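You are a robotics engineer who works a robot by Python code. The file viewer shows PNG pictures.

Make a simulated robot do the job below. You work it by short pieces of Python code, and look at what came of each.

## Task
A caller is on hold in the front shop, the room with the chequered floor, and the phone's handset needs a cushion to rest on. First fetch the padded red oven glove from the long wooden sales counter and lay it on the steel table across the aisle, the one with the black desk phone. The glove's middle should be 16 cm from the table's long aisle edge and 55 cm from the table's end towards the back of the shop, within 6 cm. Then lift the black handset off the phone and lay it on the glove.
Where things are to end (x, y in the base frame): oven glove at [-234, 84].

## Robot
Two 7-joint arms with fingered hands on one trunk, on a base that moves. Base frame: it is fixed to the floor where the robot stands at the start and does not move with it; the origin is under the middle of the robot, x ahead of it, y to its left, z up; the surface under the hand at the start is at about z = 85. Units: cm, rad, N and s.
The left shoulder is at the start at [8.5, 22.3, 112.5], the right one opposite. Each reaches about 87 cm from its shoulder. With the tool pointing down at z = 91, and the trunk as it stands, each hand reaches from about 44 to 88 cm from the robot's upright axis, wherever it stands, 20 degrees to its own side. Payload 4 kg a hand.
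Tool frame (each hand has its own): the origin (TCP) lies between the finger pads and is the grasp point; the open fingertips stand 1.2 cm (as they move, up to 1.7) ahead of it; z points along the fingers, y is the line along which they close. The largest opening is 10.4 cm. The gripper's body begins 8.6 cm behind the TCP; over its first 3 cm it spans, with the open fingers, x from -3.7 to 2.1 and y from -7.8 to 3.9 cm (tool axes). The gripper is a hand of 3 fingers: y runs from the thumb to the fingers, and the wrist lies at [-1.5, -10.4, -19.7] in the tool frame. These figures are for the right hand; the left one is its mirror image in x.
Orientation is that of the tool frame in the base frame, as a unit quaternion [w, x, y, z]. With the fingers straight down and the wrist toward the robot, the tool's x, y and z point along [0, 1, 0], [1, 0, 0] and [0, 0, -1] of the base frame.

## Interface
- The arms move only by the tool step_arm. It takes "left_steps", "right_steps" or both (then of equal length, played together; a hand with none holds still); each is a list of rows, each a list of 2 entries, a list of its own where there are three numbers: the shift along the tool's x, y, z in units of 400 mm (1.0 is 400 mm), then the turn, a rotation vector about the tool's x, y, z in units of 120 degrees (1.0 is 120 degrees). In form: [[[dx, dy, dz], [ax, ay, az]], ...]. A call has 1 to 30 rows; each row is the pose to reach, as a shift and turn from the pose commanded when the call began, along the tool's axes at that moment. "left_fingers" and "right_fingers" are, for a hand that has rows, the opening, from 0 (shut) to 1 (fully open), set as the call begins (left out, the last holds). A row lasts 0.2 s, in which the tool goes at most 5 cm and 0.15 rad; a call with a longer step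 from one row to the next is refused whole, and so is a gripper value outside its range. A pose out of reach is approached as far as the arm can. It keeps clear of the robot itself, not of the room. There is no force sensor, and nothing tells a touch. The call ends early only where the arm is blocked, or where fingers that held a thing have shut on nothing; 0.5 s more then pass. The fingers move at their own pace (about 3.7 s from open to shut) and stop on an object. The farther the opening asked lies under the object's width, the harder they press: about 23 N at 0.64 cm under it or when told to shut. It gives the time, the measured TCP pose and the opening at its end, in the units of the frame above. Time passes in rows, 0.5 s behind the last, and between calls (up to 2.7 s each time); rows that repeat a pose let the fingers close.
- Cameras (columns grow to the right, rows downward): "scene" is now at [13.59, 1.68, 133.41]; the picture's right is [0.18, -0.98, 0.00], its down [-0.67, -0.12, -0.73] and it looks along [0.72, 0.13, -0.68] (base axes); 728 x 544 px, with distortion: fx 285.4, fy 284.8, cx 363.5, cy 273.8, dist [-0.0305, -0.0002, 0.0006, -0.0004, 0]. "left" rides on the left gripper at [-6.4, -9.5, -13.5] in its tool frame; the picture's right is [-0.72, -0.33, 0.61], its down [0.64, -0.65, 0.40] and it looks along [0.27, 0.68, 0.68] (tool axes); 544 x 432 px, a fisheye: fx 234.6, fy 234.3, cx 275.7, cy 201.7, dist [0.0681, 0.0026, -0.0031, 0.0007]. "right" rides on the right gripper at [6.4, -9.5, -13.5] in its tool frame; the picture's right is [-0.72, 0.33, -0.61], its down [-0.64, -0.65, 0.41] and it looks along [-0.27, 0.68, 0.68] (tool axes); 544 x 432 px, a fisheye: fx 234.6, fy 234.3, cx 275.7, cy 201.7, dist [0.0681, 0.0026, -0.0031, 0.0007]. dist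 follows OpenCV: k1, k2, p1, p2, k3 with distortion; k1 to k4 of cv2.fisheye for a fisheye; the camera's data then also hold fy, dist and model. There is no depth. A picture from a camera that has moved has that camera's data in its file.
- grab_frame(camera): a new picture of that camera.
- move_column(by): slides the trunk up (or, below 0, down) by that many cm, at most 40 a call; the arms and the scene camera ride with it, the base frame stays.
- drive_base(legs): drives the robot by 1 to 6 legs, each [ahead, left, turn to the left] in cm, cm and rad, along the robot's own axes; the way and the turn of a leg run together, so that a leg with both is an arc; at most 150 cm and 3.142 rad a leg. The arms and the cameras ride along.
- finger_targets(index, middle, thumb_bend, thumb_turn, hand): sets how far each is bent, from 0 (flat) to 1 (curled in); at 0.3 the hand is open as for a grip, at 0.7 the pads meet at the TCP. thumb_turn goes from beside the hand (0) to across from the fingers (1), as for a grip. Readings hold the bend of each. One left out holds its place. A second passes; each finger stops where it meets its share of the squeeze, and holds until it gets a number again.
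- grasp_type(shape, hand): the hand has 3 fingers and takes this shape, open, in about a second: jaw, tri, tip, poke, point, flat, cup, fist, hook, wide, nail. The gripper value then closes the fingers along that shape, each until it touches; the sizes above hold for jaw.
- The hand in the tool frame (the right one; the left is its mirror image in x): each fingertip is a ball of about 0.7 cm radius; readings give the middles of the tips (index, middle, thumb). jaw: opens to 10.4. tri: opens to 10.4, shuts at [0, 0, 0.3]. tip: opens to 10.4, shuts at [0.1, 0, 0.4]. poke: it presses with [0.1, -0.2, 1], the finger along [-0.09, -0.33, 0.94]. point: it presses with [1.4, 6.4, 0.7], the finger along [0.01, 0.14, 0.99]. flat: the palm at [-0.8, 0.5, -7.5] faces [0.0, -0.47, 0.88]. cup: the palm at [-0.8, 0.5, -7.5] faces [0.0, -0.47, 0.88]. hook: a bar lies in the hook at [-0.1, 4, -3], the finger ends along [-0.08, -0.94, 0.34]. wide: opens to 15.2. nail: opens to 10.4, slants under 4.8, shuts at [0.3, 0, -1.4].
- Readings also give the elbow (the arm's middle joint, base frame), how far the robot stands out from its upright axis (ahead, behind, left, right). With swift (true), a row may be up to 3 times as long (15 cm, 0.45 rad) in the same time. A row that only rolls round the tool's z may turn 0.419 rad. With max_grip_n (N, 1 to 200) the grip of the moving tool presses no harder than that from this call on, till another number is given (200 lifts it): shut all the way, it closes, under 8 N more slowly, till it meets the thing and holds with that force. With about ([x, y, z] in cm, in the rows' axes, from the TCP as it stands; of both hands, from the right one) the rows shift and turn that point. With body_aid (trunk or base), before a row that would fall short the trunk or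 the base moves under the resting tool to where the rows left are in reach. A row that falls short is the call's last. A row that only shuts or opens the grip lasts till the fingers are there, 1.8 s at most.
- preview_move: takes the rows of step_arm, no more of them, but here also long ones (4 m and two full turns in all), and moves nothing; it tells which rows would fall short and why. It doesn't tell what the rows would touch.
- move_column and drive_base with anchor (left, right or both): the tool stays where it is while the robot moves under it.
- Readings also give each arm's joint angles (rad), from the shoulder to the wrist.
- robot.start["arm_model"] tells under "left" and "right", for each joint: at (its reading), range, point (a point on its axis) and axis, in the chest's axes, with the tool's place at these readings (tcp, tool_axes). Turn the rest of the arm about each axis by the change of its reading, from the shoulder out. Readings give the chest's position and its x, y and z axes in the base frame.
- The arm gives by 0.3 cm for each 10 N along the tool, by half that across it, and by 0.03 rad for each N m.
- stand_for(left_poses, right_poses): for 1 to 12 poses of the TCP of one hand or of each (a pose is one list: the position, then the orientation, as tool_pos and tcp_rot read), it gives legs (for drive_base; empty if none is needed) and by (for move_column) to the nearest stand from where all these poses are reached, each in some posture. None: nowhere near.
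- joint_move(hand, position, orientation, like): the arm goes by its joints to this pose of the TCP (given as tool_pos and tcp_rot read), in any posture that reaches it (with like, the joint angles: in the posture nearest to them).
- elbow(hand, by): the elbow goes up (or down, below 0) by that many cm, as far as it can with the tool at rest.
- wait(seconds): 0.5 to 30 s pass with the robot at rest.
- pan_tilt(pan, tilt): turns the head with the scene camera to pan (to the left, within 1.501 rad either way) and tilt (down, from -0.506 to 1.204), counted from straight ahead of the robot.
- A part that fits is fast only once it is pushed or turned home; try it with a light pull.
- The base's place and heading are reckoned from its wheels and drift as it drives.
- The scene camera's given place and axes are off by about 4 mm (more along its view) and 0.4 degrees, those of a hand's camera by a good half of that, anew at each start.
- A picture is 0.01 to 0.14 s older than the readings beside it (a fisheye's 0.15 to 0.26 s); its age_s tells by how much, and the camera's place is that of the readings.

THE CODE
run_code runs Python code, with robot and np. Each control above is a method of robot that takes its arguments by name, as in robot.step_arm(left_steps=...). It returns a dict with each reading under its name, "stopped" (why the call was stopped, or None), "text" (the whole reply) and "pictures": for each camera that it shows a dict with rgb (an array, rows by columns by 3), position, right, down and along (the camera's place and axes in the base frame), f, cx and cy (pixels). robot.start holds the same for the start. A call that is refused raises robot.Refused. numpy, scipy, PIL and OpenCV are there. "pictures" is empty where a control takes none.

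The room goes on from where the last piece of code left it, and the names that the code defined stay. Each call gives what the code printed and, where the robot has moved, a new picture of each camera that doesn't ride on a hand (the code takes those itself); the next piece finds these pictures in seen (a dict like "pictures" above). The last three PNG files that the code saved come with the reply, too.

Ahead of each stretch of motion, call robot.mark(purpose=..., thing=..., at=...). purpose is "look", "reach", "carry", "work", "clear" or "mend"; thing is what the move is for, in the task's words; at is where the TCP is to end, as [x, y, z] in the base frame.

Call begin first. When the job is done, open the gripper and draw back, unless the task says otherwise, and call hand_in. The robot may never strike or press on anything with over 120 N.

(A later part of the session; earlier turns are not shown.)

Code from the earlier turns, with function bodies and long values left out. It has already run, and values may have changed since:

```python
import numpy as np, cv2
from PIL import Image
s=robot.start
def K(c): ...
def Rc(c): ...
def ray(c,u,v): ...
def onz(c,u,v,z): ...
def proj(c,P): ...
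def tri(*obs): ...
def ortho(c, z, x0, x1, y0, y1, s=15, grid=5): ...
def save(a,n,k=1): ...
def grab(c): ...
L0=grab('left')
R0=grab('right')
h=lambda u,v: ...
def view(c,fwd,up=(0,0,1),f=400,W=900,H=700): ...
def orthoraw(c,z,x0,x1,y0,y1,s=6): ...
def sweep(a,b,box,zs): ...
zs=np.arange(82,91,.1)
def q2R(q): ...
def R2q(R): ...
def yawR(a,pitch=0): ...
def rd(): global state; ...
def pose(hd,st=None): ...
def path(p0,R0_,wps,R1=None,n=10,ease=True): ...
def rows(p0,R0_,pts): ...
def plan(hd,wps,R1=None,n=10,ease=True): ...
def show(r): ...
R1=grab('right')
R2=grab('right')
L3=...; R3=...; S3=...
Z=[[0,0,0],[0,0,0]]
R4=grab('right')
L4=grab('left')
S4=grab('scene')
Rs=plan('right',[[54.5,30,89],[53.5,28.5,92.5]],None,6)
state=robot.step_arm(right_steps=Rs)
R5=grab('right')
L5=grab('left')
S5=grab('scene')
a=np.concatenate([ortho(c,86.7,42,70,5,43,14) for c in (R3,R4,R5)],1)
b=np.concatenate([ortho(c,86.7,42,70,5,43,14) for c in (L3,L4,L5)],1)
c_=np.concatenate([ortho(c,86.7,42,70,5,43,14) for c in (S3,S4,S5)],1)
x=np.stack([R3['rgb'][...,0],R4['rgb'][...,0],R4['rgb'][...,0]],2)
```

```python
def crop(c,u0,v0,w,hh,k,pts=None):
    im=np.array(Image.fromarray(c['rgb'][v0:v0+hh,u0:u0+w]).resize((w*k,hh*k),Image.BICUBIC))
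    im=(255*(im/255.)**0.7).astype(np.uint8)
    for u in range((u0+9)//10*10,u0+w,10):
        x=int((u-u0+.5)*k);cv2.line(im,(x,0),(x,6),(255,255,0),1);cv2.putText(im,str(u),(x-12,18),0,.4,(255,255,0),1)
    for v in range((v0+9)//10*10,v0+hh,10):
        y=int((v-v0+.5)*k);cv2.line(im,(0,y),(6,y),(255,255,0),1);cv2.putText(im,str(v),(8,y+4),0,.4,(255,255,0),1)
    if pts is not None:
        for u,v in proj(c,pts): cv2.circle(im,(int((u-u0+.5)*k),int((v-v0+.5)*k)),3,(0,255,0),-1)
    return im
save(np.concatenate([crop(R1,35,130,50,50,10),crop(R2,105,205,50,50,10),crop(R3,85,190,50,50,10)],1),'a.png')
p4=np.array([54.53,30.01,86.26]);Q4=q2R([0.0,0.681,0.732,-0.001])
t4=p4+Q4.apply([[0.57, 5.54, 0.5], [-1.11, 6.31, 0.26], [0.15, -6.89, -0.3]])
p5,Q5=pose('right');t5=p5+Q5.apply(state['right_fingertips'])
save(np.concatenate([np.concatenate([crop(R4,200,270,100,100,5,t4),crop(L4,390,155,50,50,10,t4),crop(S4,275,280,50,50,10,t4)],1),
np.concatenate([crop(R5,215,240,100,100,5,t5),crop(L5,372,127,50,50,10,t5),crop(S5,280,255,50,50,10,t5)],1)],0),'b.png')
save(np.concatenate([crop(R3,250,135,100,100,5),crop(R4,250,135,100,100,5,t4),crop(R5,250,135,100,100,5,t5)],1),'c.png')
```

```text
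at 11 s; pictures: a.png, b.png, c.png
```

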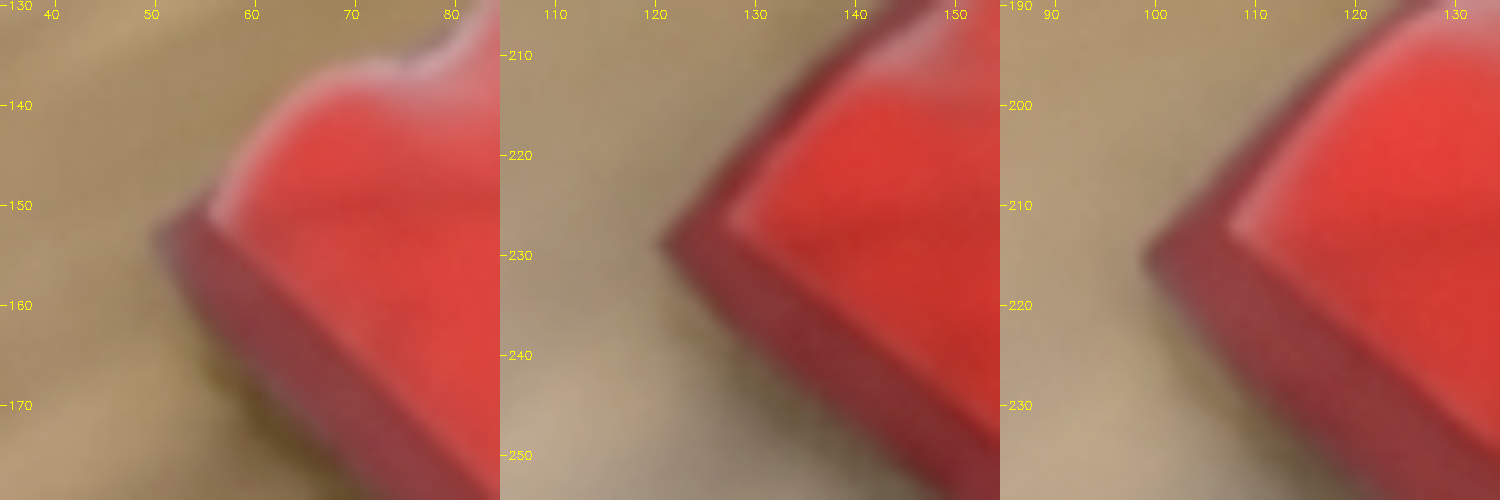

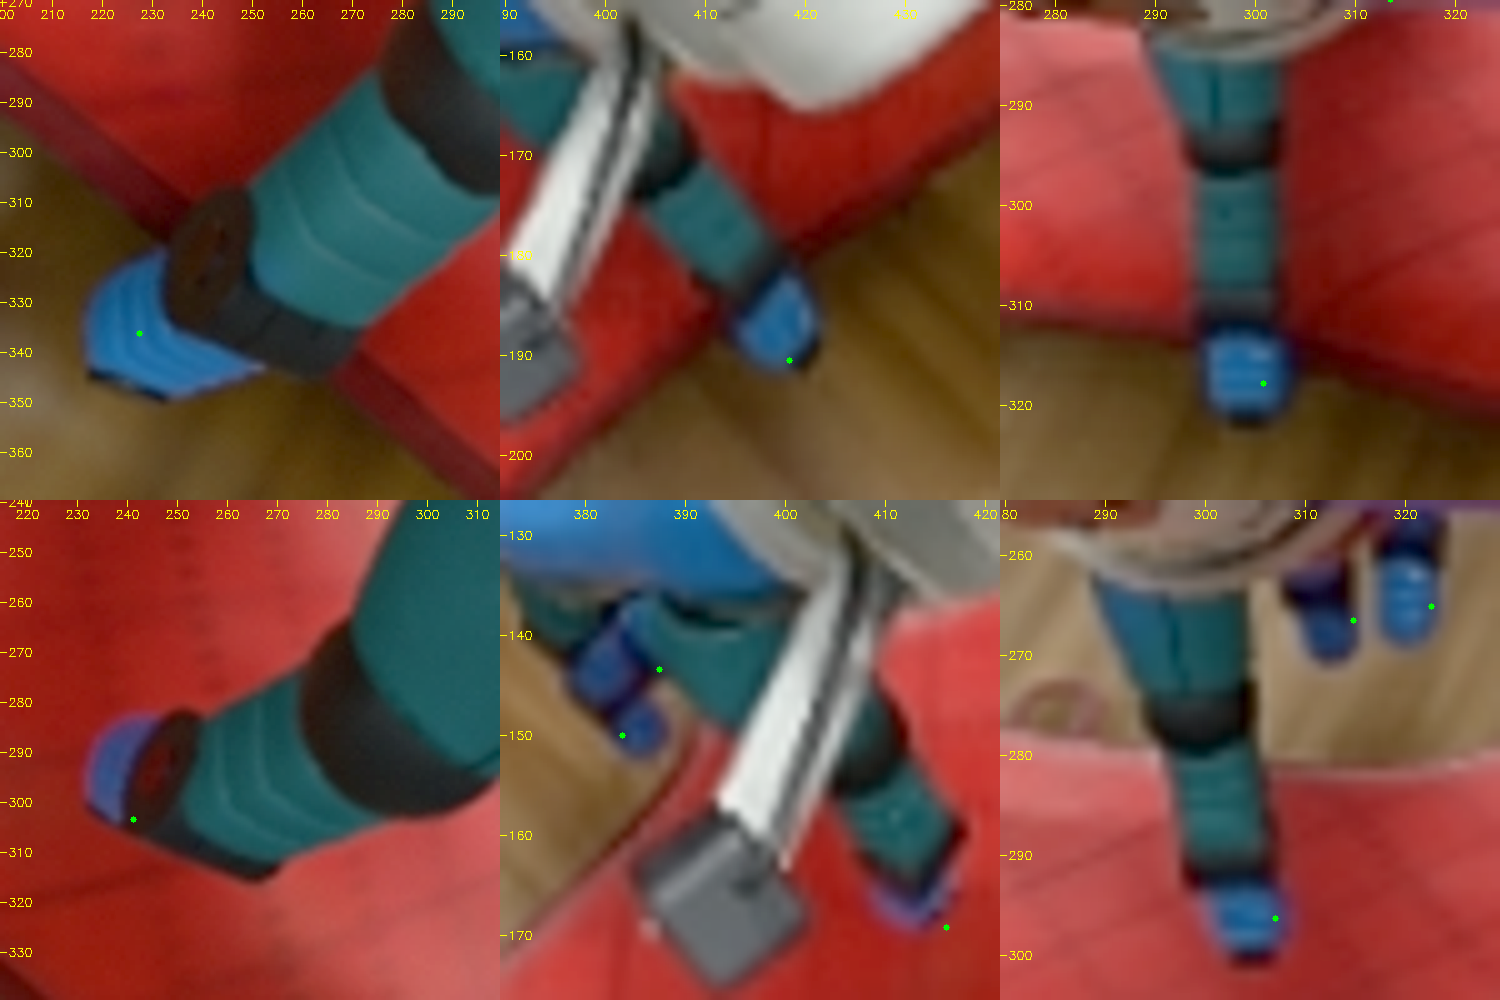

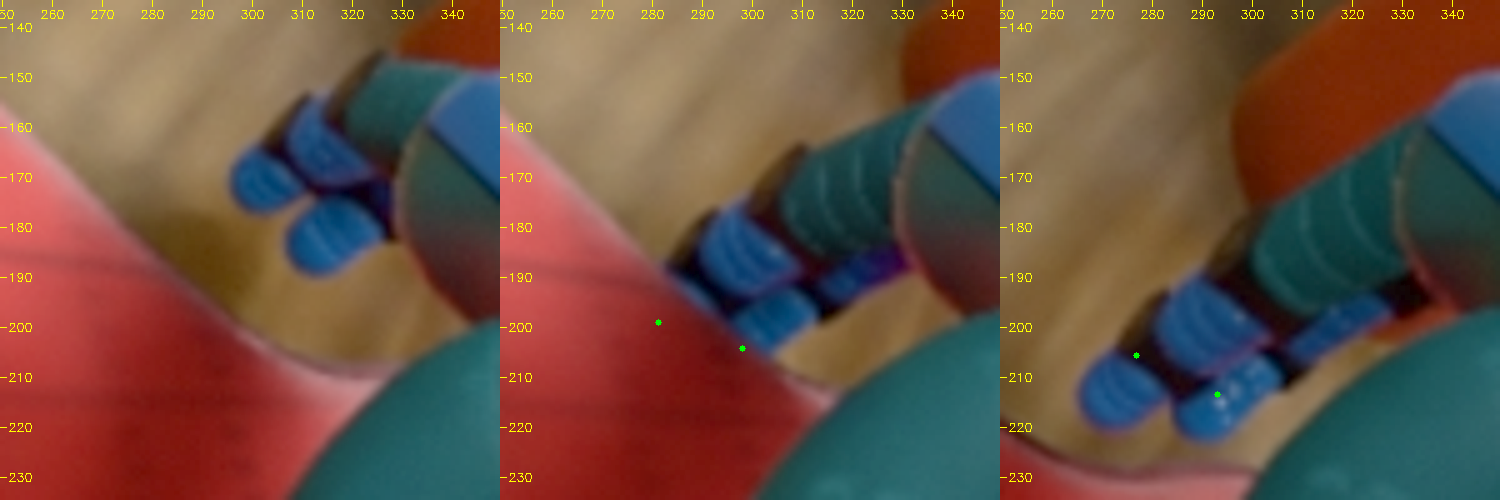

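```python
print('seam outer top',tri((R1,49.5,153),(R2,120,229),(R3,98.5,215)))
print('seam inner top',tri((R1,55.5,151.5),(R2,127,227),(R3,107,212.5)))
print('seam bottom',tri((R1,55,163),(R2,126,236),(R3,108,229)))
def tool_plane(c,u,v,p,Q,x):
    o=Q.inv().apply(c['position']-p);d=Q.inv().apply(ray(c,u,v));return (o+d*(x-o[0])/d[0]).round(2)
p3=np.array([54.64,29.93,86.04])
p0,Q0=pose('right',s)
print('IP wide',tool_plane(R3,247,321.5,p3,Q4,0.95),'tip',[0.03,-8.28,-1.5])
print('IP grip',tool_plane(R4,241,319,p4,Q4,1.05),'tip',[0.15,-6.89,-0.3])
print('IP jaw',tool_plane(R0,*h(487,598),p0,Q0,0.95),'tip',[0.05,-5.82,0.23])
print('IP now',tool_plane(R5,246.5,293,p5,Q5,0.85))
print('index wide tip,DIP,PIP',tool_plane(R3,302,171,p3,Q4,0.55),tool_plane(R3,310,166,p3,Q4,0.55),tool_plane(R3,324,158,p3,Q4,0.55))
print('index grip DIP,PIP',tool_plane(R4,292,190,p4,Q4,0.55),tool_plane(R4,309,177,p4,Q4,0.55))
for box in [(61,67,33,44),(42,47,36,42),(50,60,41,46),(41,46,18,24),(50,58,30,38),(50,58,13,20)]:
    print(box,sweep(R2,R3,box,zs),sweep(R1,R2,box,zs),sweep(R1,R3,box,zs))
```

```text
seam outer top (array([48.23, 39.57, 86.55]), [0.08, 0.06, 0.11])
seam inner top (array([48.65, 39.3 , 86.68]), [0.08, 0.04, 0.11])
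seam bottom (array([48.25, 38.88, 85.93]), [0.06, 0.15, 0.2])
IP wide [ 0.95 -6.43 -3.11] tip [0.03, -8.28, -1.5]
IP grip [ 1.05 -6.25 -2.78] tip [0.15, -6.89, -0.3]
IP jaw [ 0.95 -5.05 -1.63] tip [0.05, -5.82, 0.23]
IP now [ 0.85 -4.63 -1.67]
index wide tip,DIP,PIP [ 0.55  8.9  -0.95] [ 0.55  8.73 -2.11] [ 0.55  8.3  -4.01]
index grip DIP,PIP [ 0.55  5.96 -0.79] [ 0.55  6.3  -2.82]
(61, 67, 33, 44) (np.float64(85.1), np.float64(0.9)) (np.float64(85.2), np.float64(0.83)) (np.float64(85.2), np.float64(0.84))
(42, 47, 36, 42) (np.float64(84.2), np.float64(0.05)) (np.float64(84.8), np.float64(0.05)) (np.float64(85.0), np.float64(0.05))
(50, 60, 41, 46) (np.float64(83.7), np.float64(0.96)) (np.float64(85.1), np.float64(0.98)) (np.float64(86.1), np.float64(0.89))
(41, 46, 18, 24) (np.float64(84.9), np.float64(0.16)) (np.float64(84.6), np.float64(0.75)) (np.float64(87.6), np.float64(0.31))
(50, 58, 30, 38) (np.float64(82.0), np.float64(0.88)) (np.float64(87.6), np.float64(0.75)) (np.float64(87.5), np.float64(0.56))
(50, 58, 13, 20) (np.float64(85.2), np.float64(0.37)) (np.float64(86.5), np.float64(0.18)) (np.float64(82.0), np.float64(0.12))
at 11 s; pictures: none, as the robot has not moved
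```

```python
G=np.array([53.15,27.9,85.7]);GQ=yawR(0.19,-0.05)
tipsO=G+GQ.apply([[0.55,8.18,-1.39],[-1.14,8.26,-1.33],[0.03,-8.28,-1.5]])
tipsC=G+GQ.apply([[0.57,5.9,0.4],[-1.11,6.4,0.22],[0.15,-6.7,-0.2]])
print(tipsO.round(2),tipsC.round(2))
ims=[]
for c in (R5,L5):
    im=ortho(c,86.5,42,68,6,42,22)
    for t,col in ((tipsO,(0,255,0)),(tipsC,(255,255,255))):
        for P in t: cv2.circle(im,(int((42-P[1])*22),int((68-P[0])*22)),15,col,1)
    ims.append(im)
save(np.concatenate(ims,1),'o.png')
# outline centroid from the first, unhidden view
def redmask(im): 
    f=im.astype(float);return (f[...,0]>1.9*f[...,1])&(f[...,0]>60)
im=ortho(L0,86.7,44,68,-2,34,10,grid=1000);m=redmask(im);ii,jj=np.nonzero(m)
print('centroid',68-ii.mean()/10,34-jj.mean()/10,'x',68-ii.max()/10,68-ii.min()/10,'y',34-jj.max()/10,34-jj.min()/10)
Rs=plan('right',[[53.3,28.1,90],G],GQ,10)
print(robot.preview_move(right_steps=Rs)['text'])
```

```text
[[61.   29.97 87.5 ]
 [61.4  28.33 87.44]
 [44.95 26.35 86.78]] [[58.85 29.58 85.6 ]
 [59.65 28.02 85.8 ]
 [46.54 26.78 85.56]]
centroid 53.78269668030923 16.433555656611592 x 46.3 64.9 y 1.1000000000000014 31.2
every row is in reach
right fingertips at the last pose, as now bent (base frame): [[57.5, 29.4, 85.3], [58.2, 27.8, 85.5], [48.5, 27.0, 85.1]]
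at 11 s; pictures: scene, o.png
```

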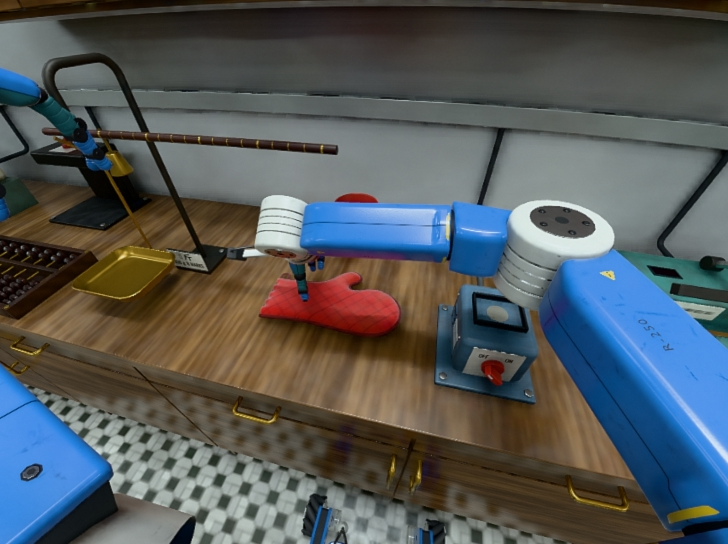

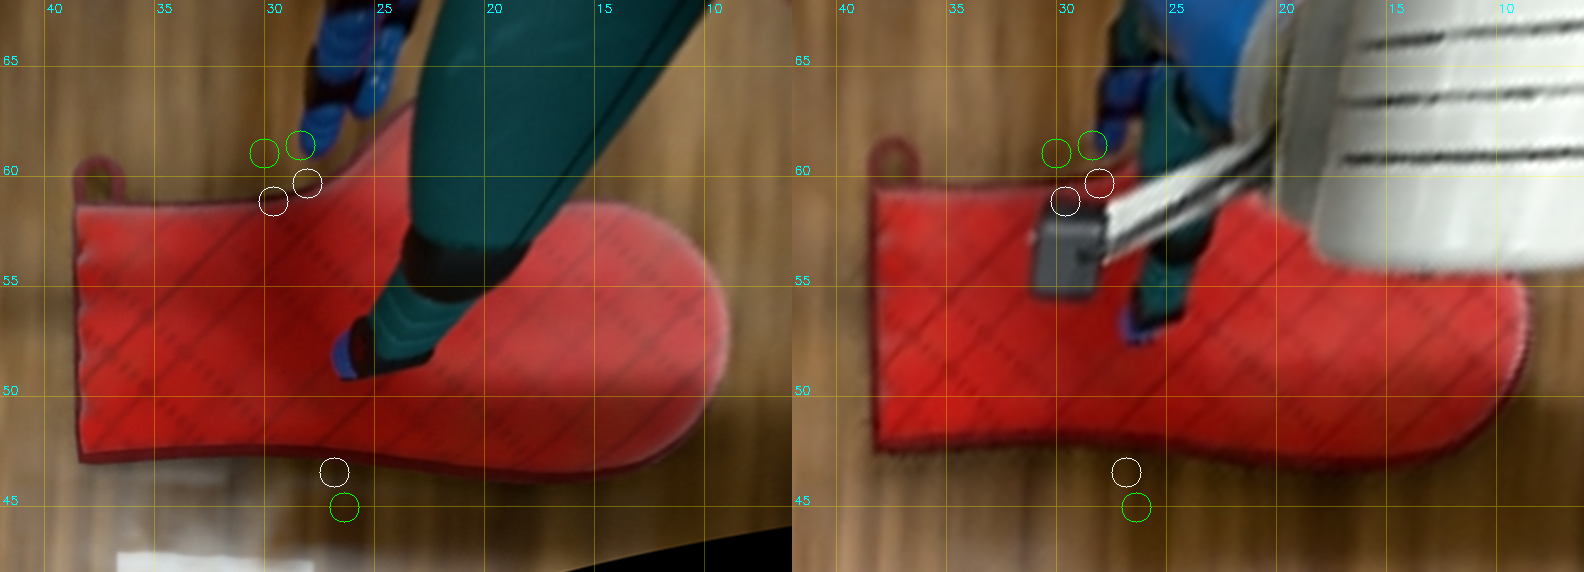

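```python
G=np.array([53.1,27.8,85.8])
robot.mark(purpose='mend',thing='oven glove',at=G.tolist())
Rs=plan('right',[[53.3,28.1,90],G],GQ,11)
state=robot.step_arm(right_steps=Rs,right_fingers=1.0)
def brief(st,hd='right'):
    print({k:st[k] for k in st if k.startswith(hd+'_') or k in('time','stopped','robot x, y, heading','stands out')})
brief(state)
R6=grab('right')
m0=redmask(ortho(R5,86.5,44,62,30,42,10,grid=1000));m1=redmask(ortho(R6,86.5,44,62,30,42,10,grid=1000))
iou=(m0&m1).sum()/(m0|m1).sum();print('overlap',iou)
if iou>0.85 and state['right_width']>14.5:
    state=robot.step_arm(right_steps=[Z],right_fingers=0.6);brief(state)
R7=grab('right');L7=grab('left');S7=grab('scene')
save(R7['rgb'],'right.png',2);save(L7['rgb'][100:280,280:480],'left.png',5)
p,Q=pose('right');print(p+Q.apply(state['right_fingertips']))
```

```text
{'stopped': None, 'time': 13.8, 'right_tool_pos': [52.93, 27.87, 85.72], 'right_tcp_rot': [0.017, 0.635, 0.772, 0.019], 'right_width': 15.22, 'right_shape': 'wide', 'right_bend': [0.14, 0.16, 0.0, 1.0], 'right_fingertips': [[0.59, 8.3, -1.52], [-1.12, 8.3, -1.25], [-0.06, -8.37, -1.5]], 'right_joint angles': [1.538, 0.195, -1.459, 1.524, -2.339, 1.339, -1.553], 'right_elbow': [40.67, -7.8, 111.09], 'robot x, y, heading': [-0.12, 8.26, 0.004], 'stands out': [62.7, 30.7, 56.2, 31.0]}
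overlap 0.9075573549257759
{'stopped': None, 'time': 15.3, 'right_tool_pos': [53.08, 27.85, 86.12], 'right_tcp_rot': [0.019, 0.636, 0.771, 0.024], 'right_width': 12.08, 'right_shape': 'wide', 'right_bend': [0.3, 0.26, 0.0, 1.0], 'right_fingertips': [[0.55, 6.07, 0.1], [-1.11, 6.65, -0.04], [0.13, -6.9, -0.35]], 'right_joint angles': [1.541, 0.195, -1.459, 1.525, -2.344, 1.34, -1.548], 'right_elbow': [40.53, -7.63, 111.33], 'robot x, y, heading': [-0.12, 8.26, 0.004], 'stands out': [61.4, 30.7, 56.1, 31.0]}
[[58.92951764 29.54305162 86.39224912]
 [59.80520194 28.02160988 86.56543122]
 [46.2728624  26.66383066 86.04733634]]
at 15 s; pictures: scene, right.png, left.png
```

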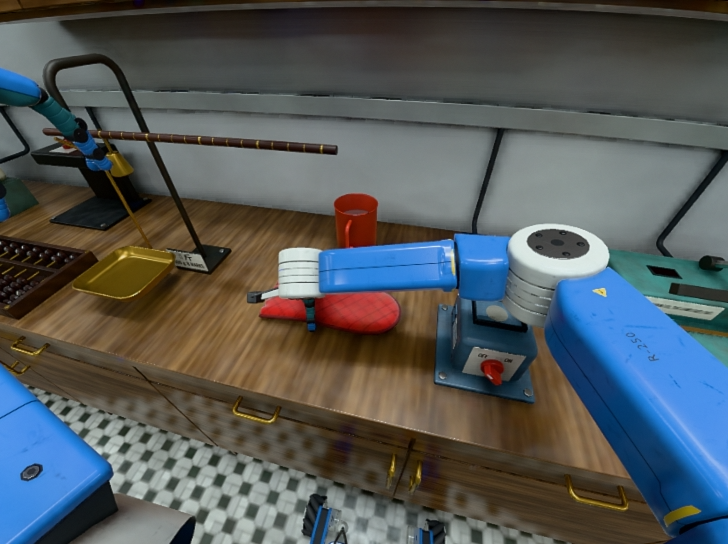

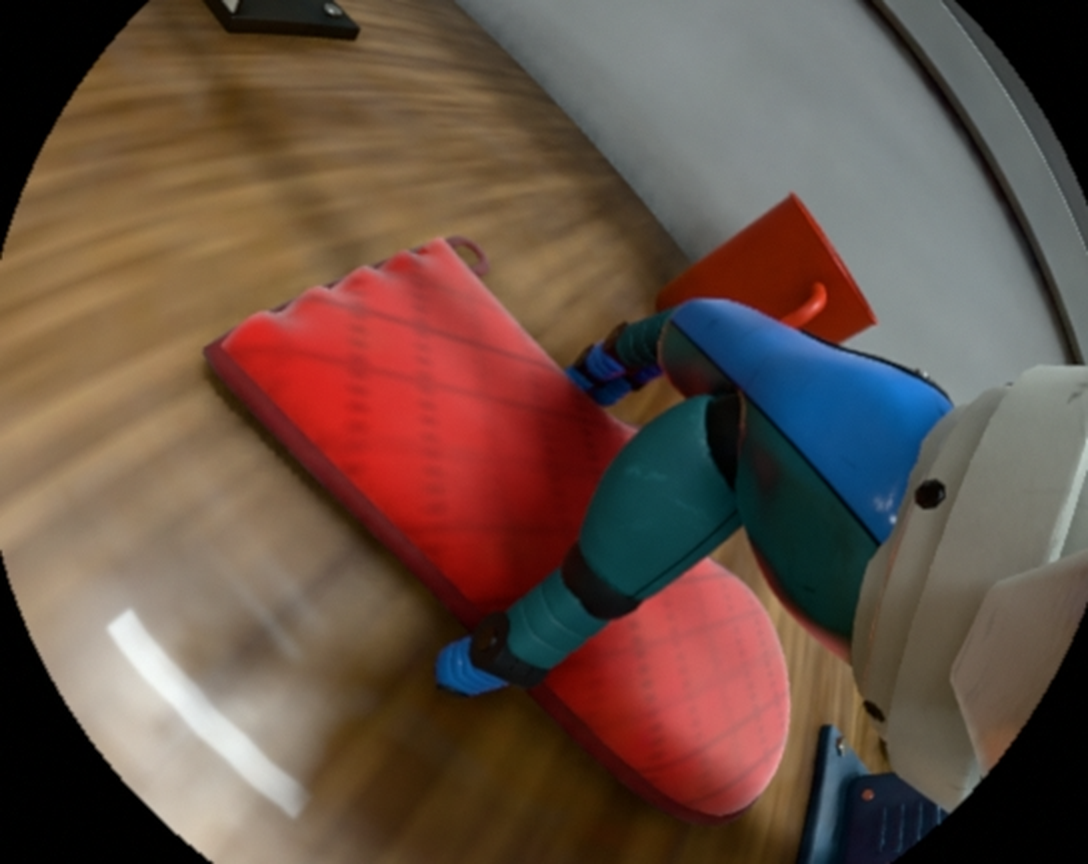

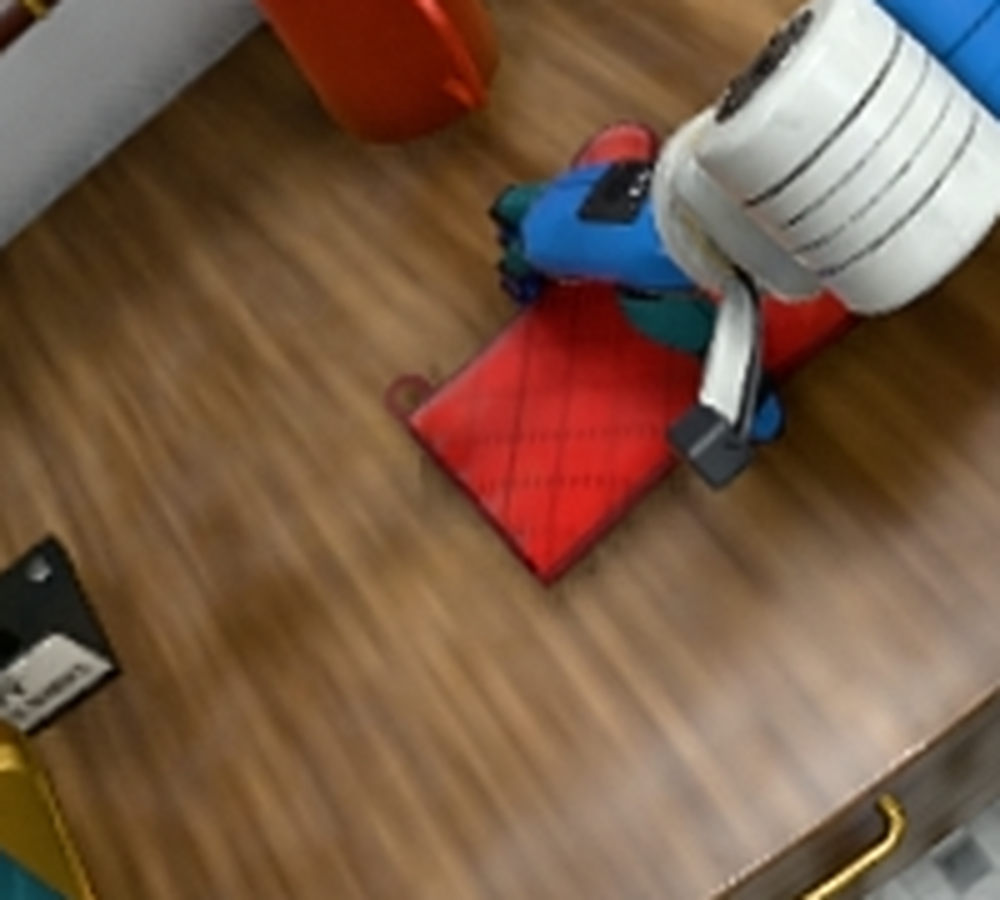

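```python
r=robot.preview_move(right_steps=[Z]);print(r['text'],r.keys())
R8=grab('right')
save(np.concatenate([crop(c,190,130,170,240,3) for c in (R4,R7,R8)],1),'c.png')
save(np.concatenate([ortho(c,86.5,42,66,6,42,14) for c in (R6,R7,R8)],1),'o.png')
print(R7['position'],R8['position'])
```

```text
every row is in reach
right fingertips at the last pose, as now bent (base frame): [[58.9, 29.6, 86.0], [59.8, 28.0, 86.2], [46.2, 26.6, 85.9]] dict_keys(['stopped', 'text', 'every row is in reach', 'right fingertips at the last pose, as now bent (base frame)', 'pictures'])
[41.84 32.15 98.96] [41.84 32.15 98.96]
at 15 s; pictures: scene, c.png, o.png
```

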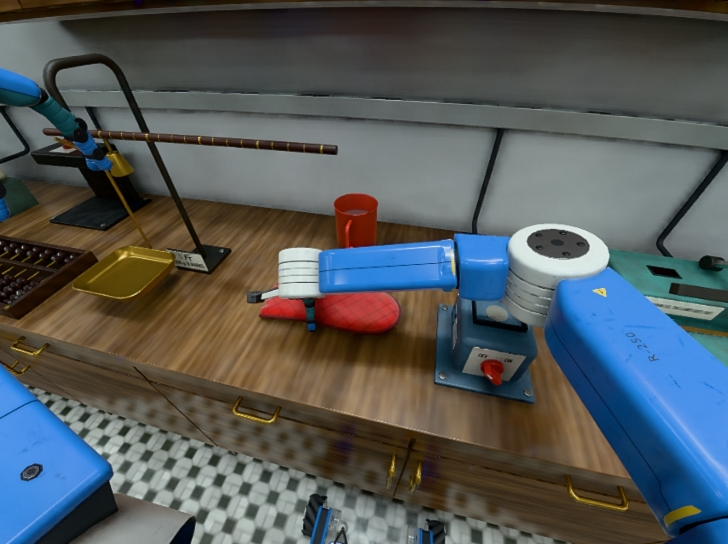

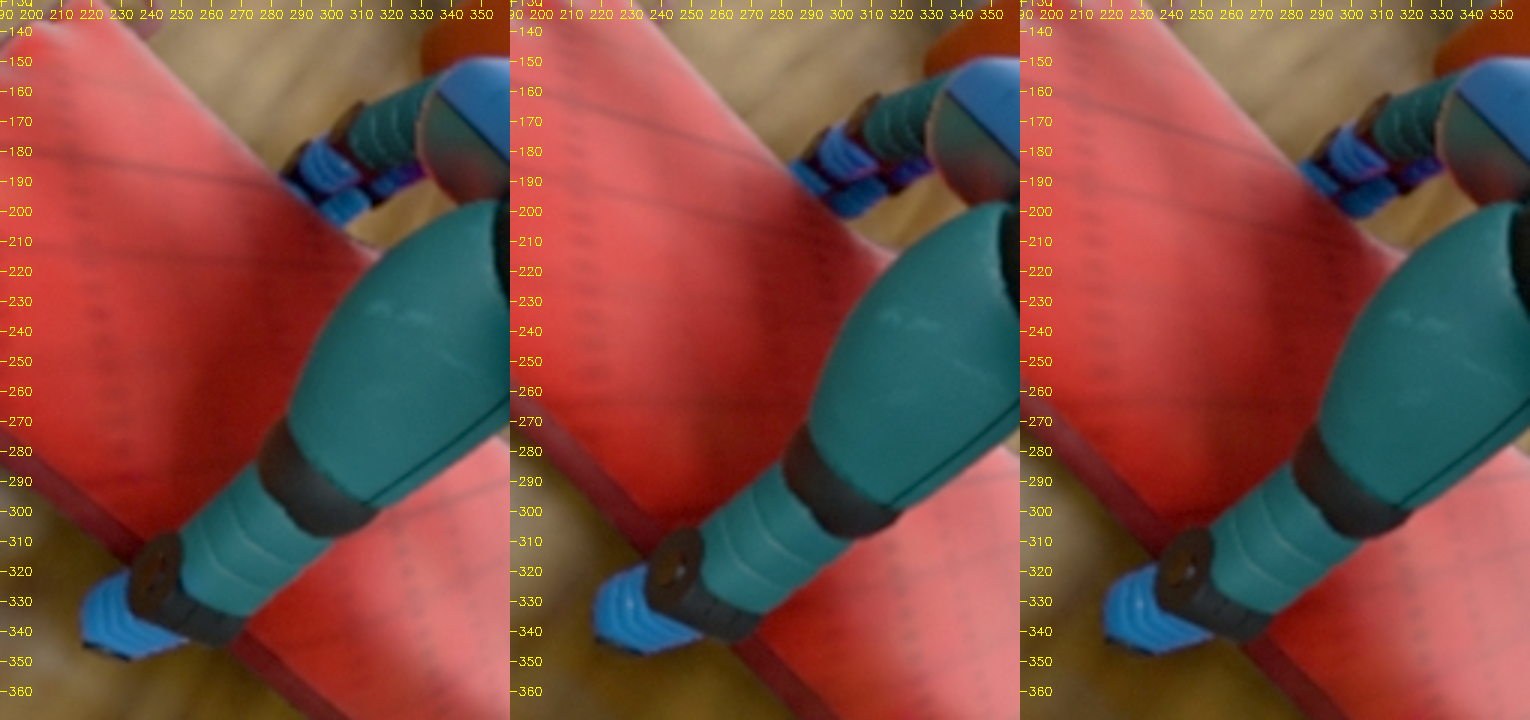

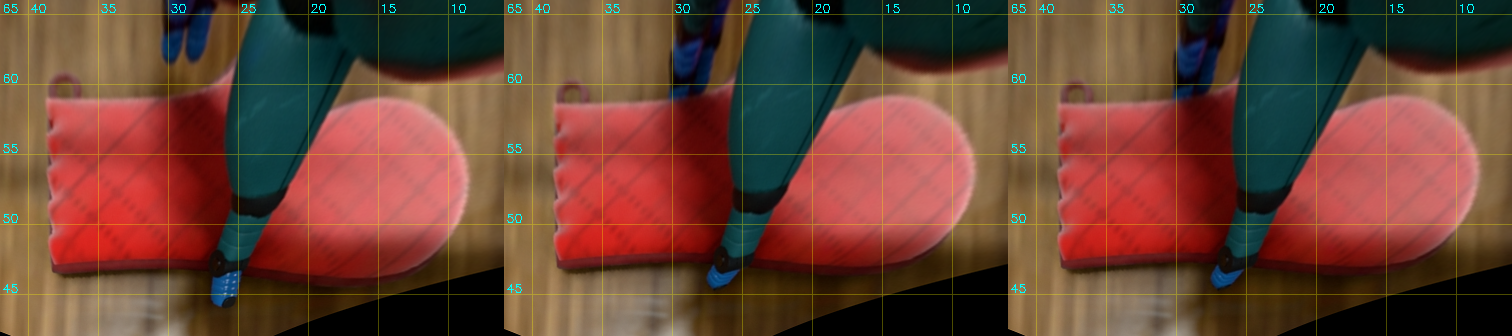

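```python
G2=np.array([53.0,27.8,85.68]);GQ2=yawR(0.19,-0.008)
Rs=rows(np.array([52.95,27.85,85.75]),GQ,path(np.array([52.95,27.85,85.75]),GQ,[G2],GQ2,2))
state=robot.step_arm(right_steps=Rs,right_fingers=0.9);brief(state)
p,Q=pose('right');print(p+Q.apply(state['right_fingertips']))
state=robot.step_arm(right_steps=[Z],right_fingers=0.6);brief(state)
R9=grab('right');L9=grab('left')
save(np.concatenate([crop(c,190,130,170,240,3) for c in (R4,R8,R9)],1),'c.png');save(L9['rgb'][100:280,280:480],'left.png',5)
p,Q=pose('right');print(p+Q.apply(state['right_fingertips']))
```

```text
{'stopped': None, 'time': 16.2, 'right_tool_pos': [53.07, 27.75, 85.67], 'right_tcp_rot': [0.001, 0.636, 0.771, 0.002], 'right_width': 13.78, 'right_shape': 'wide', 'right_bend': [0.21, 0.22, 0.0, 1.0], 'right_fingertips': [[0.66, 7.41, -0.8], [-1.08, 7.39, -0.66], [-0.03, -7.72, -0.87]], 'right_joint angles': [1.538, 0.192, -1.445, 1.491, -2.288, 1.332, -1.593], 'right_elbow': [40.62, -7.36, 111.06], 'robot x, y, heading': [-0.13, 8.26, 0.004], 'stands out': [62.2, 30.7, 56.2, 31.0]}
[[60.21597224 29.80546787 86.50296616]
 [60.52776952 28.09366578 86.36113502]
 [45.49306146 26.25106397 86.50629726]]
{'stopped': None, 'time': 17.3, 'right_tool_pos': [53.09, 27.71, 85.96], 'right_tcp_rot': [0.005, 0.637, 0.771, 0.006], 'right_width': 12.46, 'right_shape': 'wide', 'right_bend': [0.3, 0.25, 0.0, 1.0], 'right_fingertips': [[0.58, 6.12, -0.12], [-1.15, 6.72, -0.13], [0.13, -6.93, -0.4]], 'right_joint angles': [1.539, 0.192, -1.445, 1.494, -2.292, 1.333, -1.592], 'right_elbow': [40.78, -7.46, 111.23], 'robot x, y, heading': [-0.12, 8.26, 0.004], 'stands out': [61.6, 30.7, 56.1, 31.0]}
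[[58.98815026 29.43353452 86.17552783]
 [59.90348666 27.84772884 86.19501142]
 [46.25457759 26.52944722 86.25171151]]
at 17 s; pictures: scene, c.png, left.png
```

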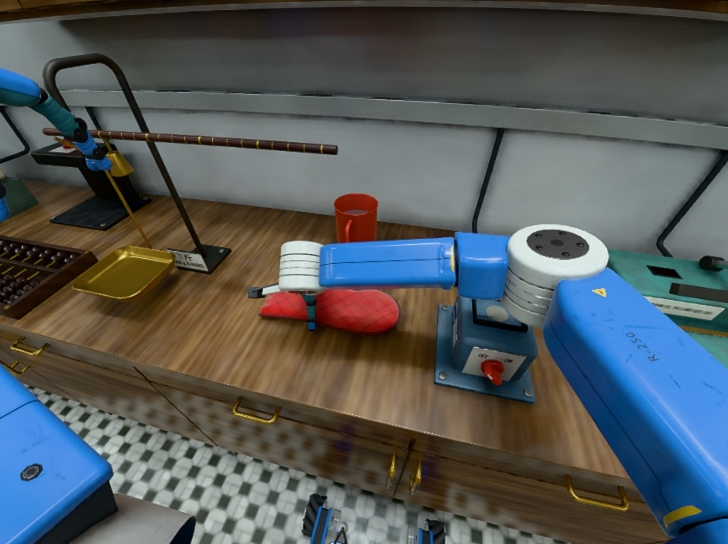

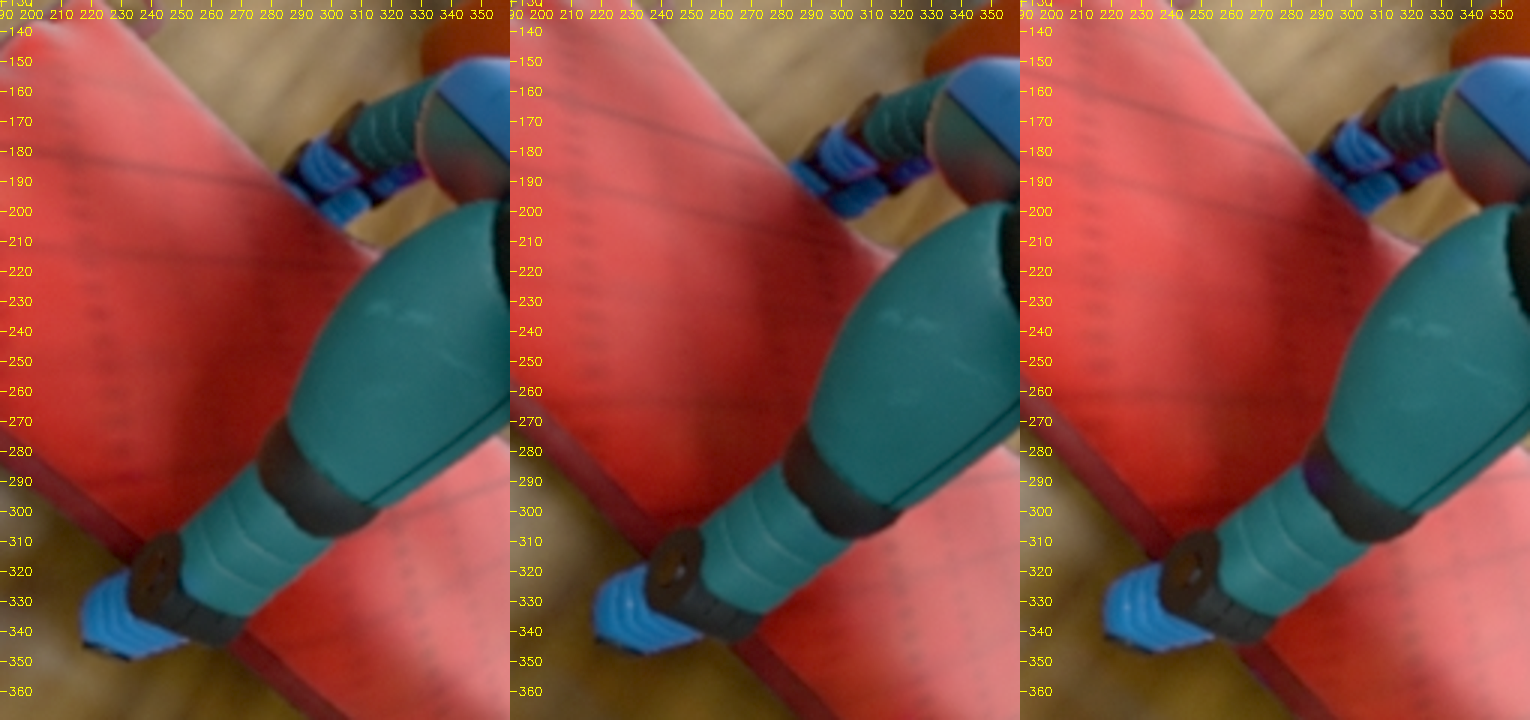

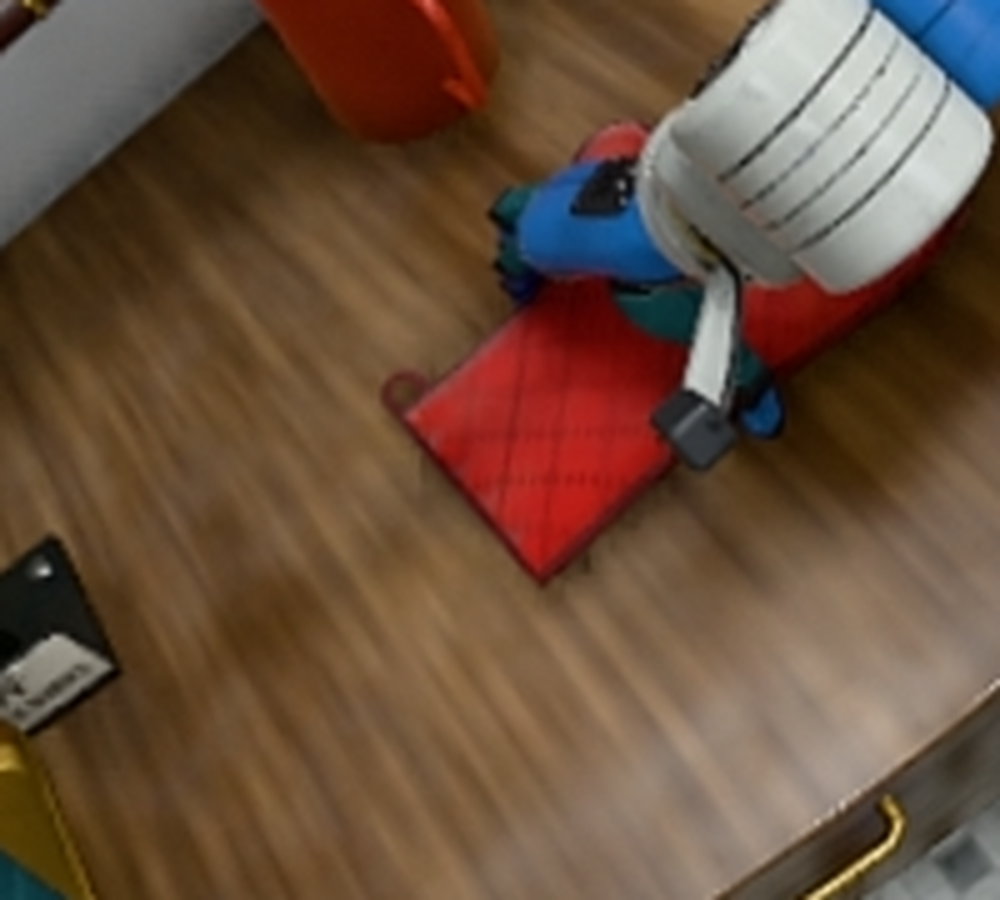

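```python
robot.mark(purpose='carry',thing='oven glove',at=[53,27.8,90.5])
Rs=[[[0,0,-d/40],[0,0,0]] for d in (0.3,0.7,1.3,2.0,2.8,3.6,4.3,4.8)]
state=robot.step_arm(right_steps=Rs); brief(state)
R10=grab('right');L10=grab('left');S10=grab('scene')
save(R10['rgb'],'right.png',2);save(L10['rgb'][100:280,280:480],'left.png',5);save(S10['rgb'][200:360,220:440],'c.png',5)
```

```text
{'stopped': None, 'time': 19.3, 'right_tool_pos': [53.07, 27.9, 90.51], 'right_tcp_rot': [0.003, 0.637, 0.771, 0.003], 'right_width': 9.24, 'right_shape': 'wide', 'right_bend': [0.35, 0.32, 0.38, 0.98], 'right_fingertips': [[0.57, 5.12, 0.51], [-1.09, 5.62, 0.38], [-0.08, -5.68, 0.05]], 'right_joint angles': [1.599, 0.223, -1.37, 1.518, -2.218, 1.391, -1.635], 'right_elbow': [40.59, -7.54, 113.61], 'robot x, y, heading': [-0.12, 8.26, 0.004], 'stands out': [60.8, 30.7, 56.2, 31.0]}
at 19 s; pictures: scene, right.png, left.png, c.png
```

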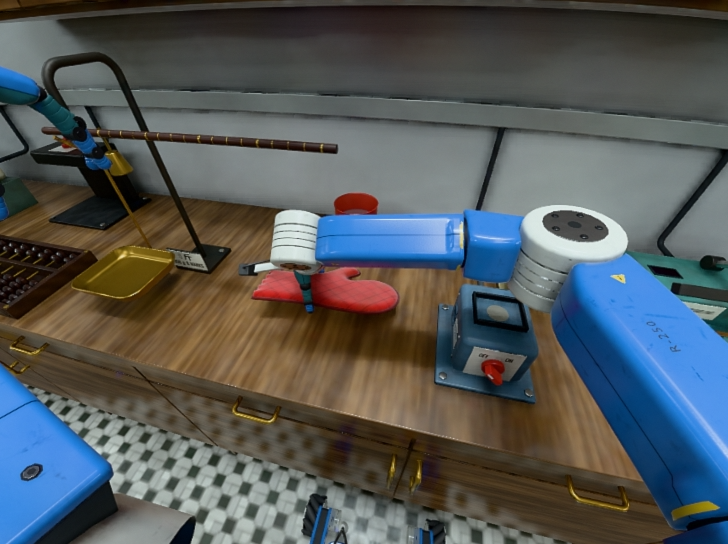

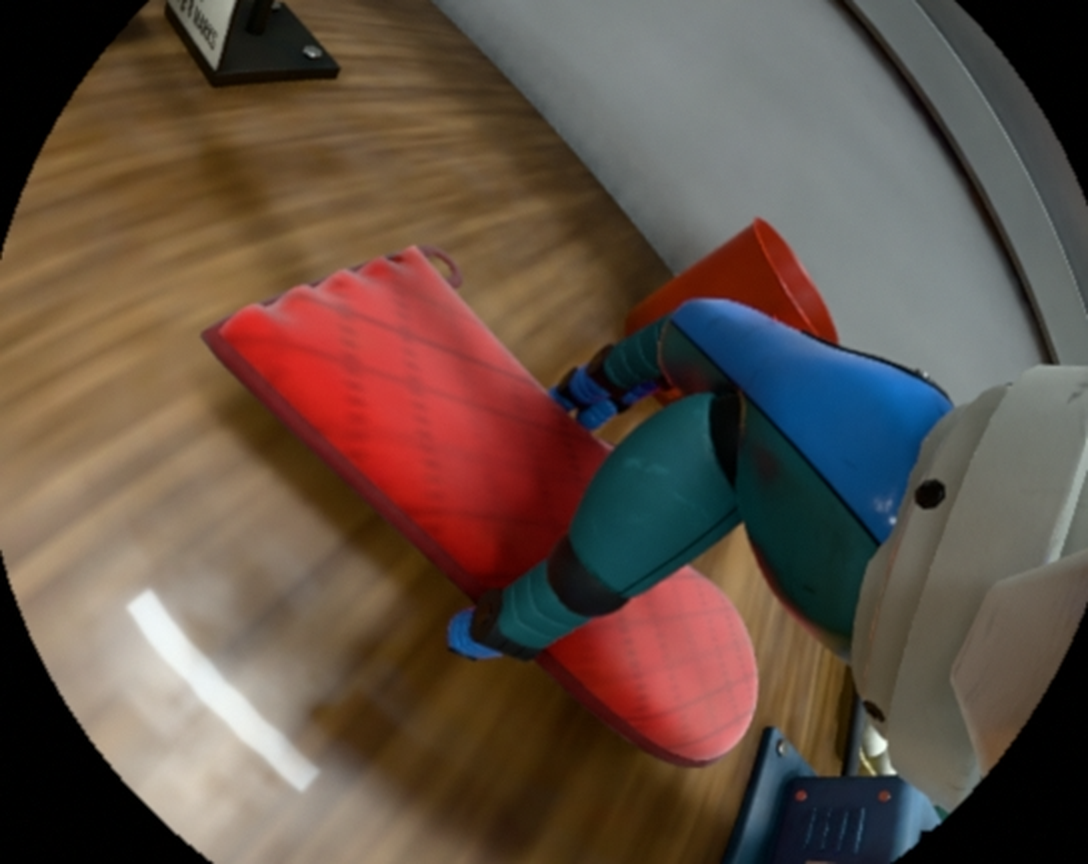

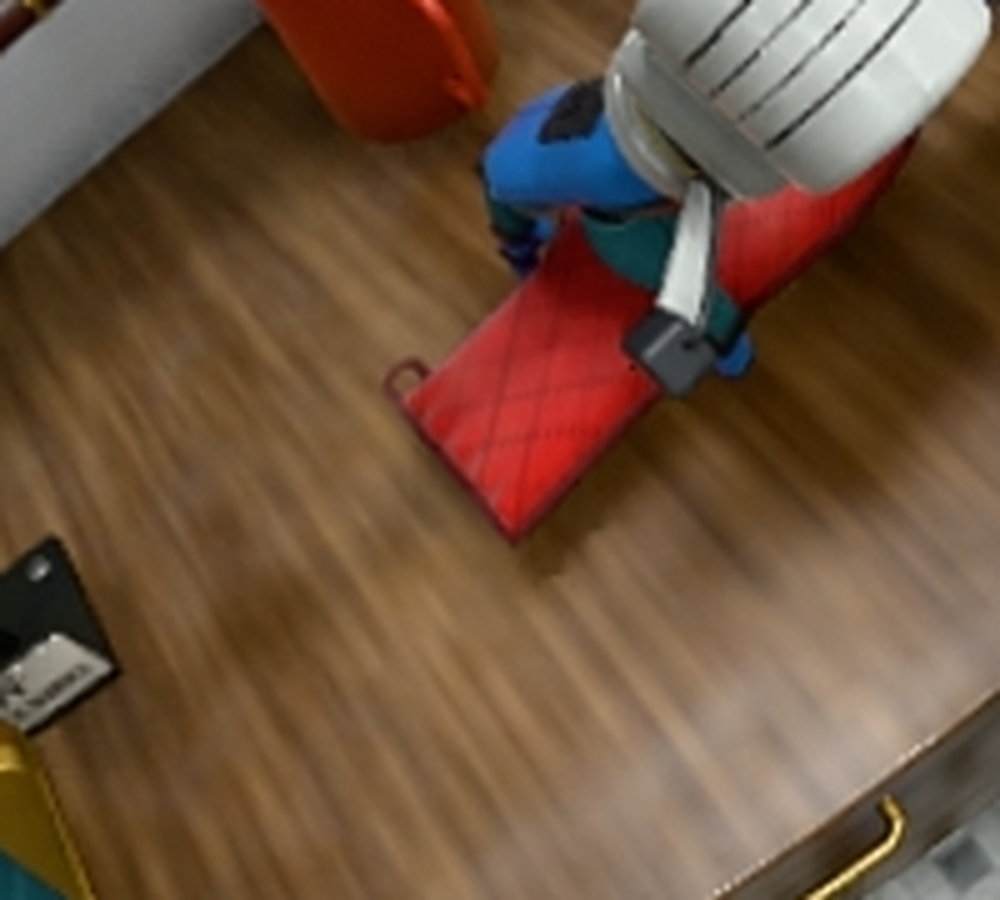

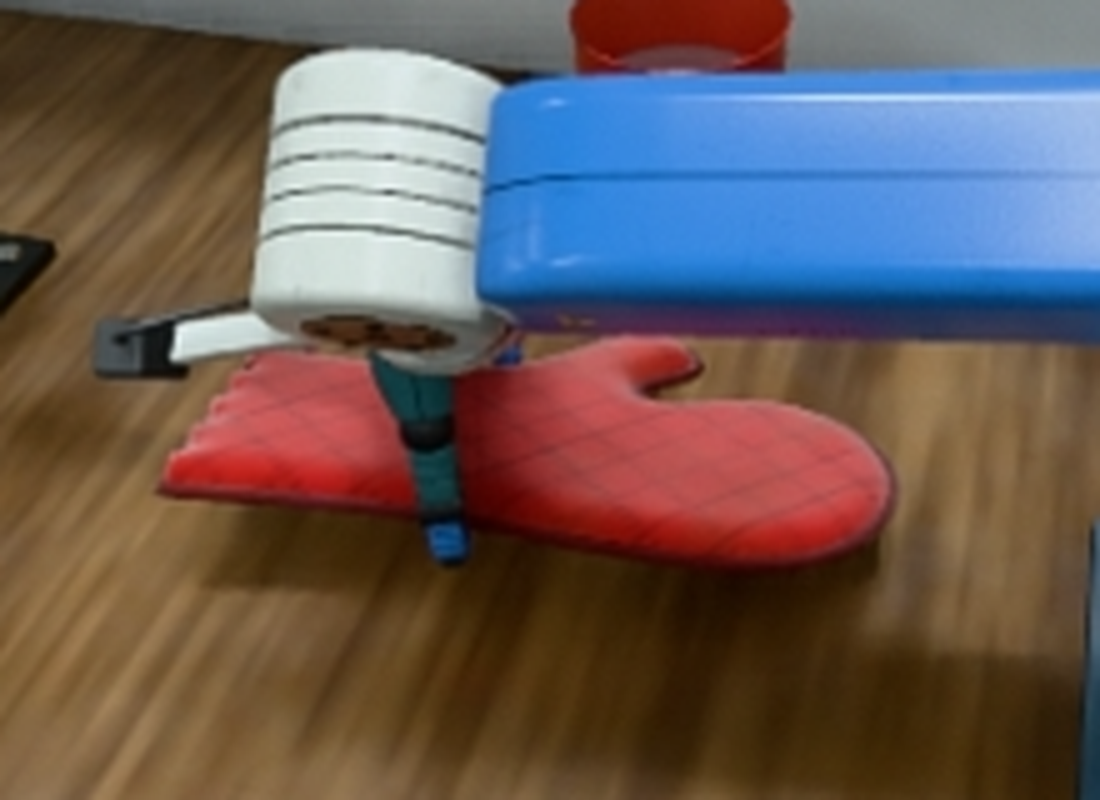

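```python
R11=grab('right');L11=grab('left');S11=grab('scene')
hl=lambda u,v:(280+(u+.5)/5-.5,100+(v+.5)/5-.5)
hs=lambda u,v:(220+(u+.5)/5-.5,200+(v+.5)/5-.5)
print('near cuff',tri((R10,*h(201,335)),(L10,*hl(514,543)),(S10,*hs(155,489))),tri((R10,*h(201,335)),(L10,*hl(514,543))))
print('loop',tri((R10,*h(440,268)),(L10,*hl(407,380))))
print('mitt near',tri((R10,*h(735,752)),(S10,*hs(880,535))))
print('before: ',tri((R7,*h(203,350)),(L7,*hl(548,587))),tri((R7,*h(466,257)),(L7,*hl(410,398))))
p,Q=pose('right');t=p+Q.apply(state['right_fingertips']);print(t)
print(robot.preview_move(right_steps=[Z])['text'])
save(np.concatenate([crop(c,190,130,170,240,4,t) for c in (R10,R11)],1),'c.png')
save(np.concatenate([ortho(c,90,42,66,6,42,14) for c in (R11,L11,S11)],1),'o.png')
```

```text
near cuff (array([46.75, 38.43, 92.26]), [0.18, 0.37, 0.39]) (array([46.91, 38.31, 92.29]), [0.21, 0.21])
loop (array([57.39, 37.1 , 90.68]), [0.28, 0.28])
mitt near (array([51.48, 10.64, 89.62]), [0.04, 0.04])
before:  (array([47.05, 38.13, 86.72]), [0.22, 0.22]) (array([60.09, 37.2 , 85.88]), [0.2, 0.2])
[[57.99469093 29.4259578  90.04280408]
 [58.79772312 27.88996797 90.17835677]
 [47.50768389 26.75006367 90.4120924 ]]
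every row is in reach
right fingertips at the last pose, as now bent (base frame): [[58.0, 29.3, 90.1], [58.8, 27.7, 90.2], [47.5, 26.7, 90.4]]
at 19 s; pictures: scene, c.png, o.png
```

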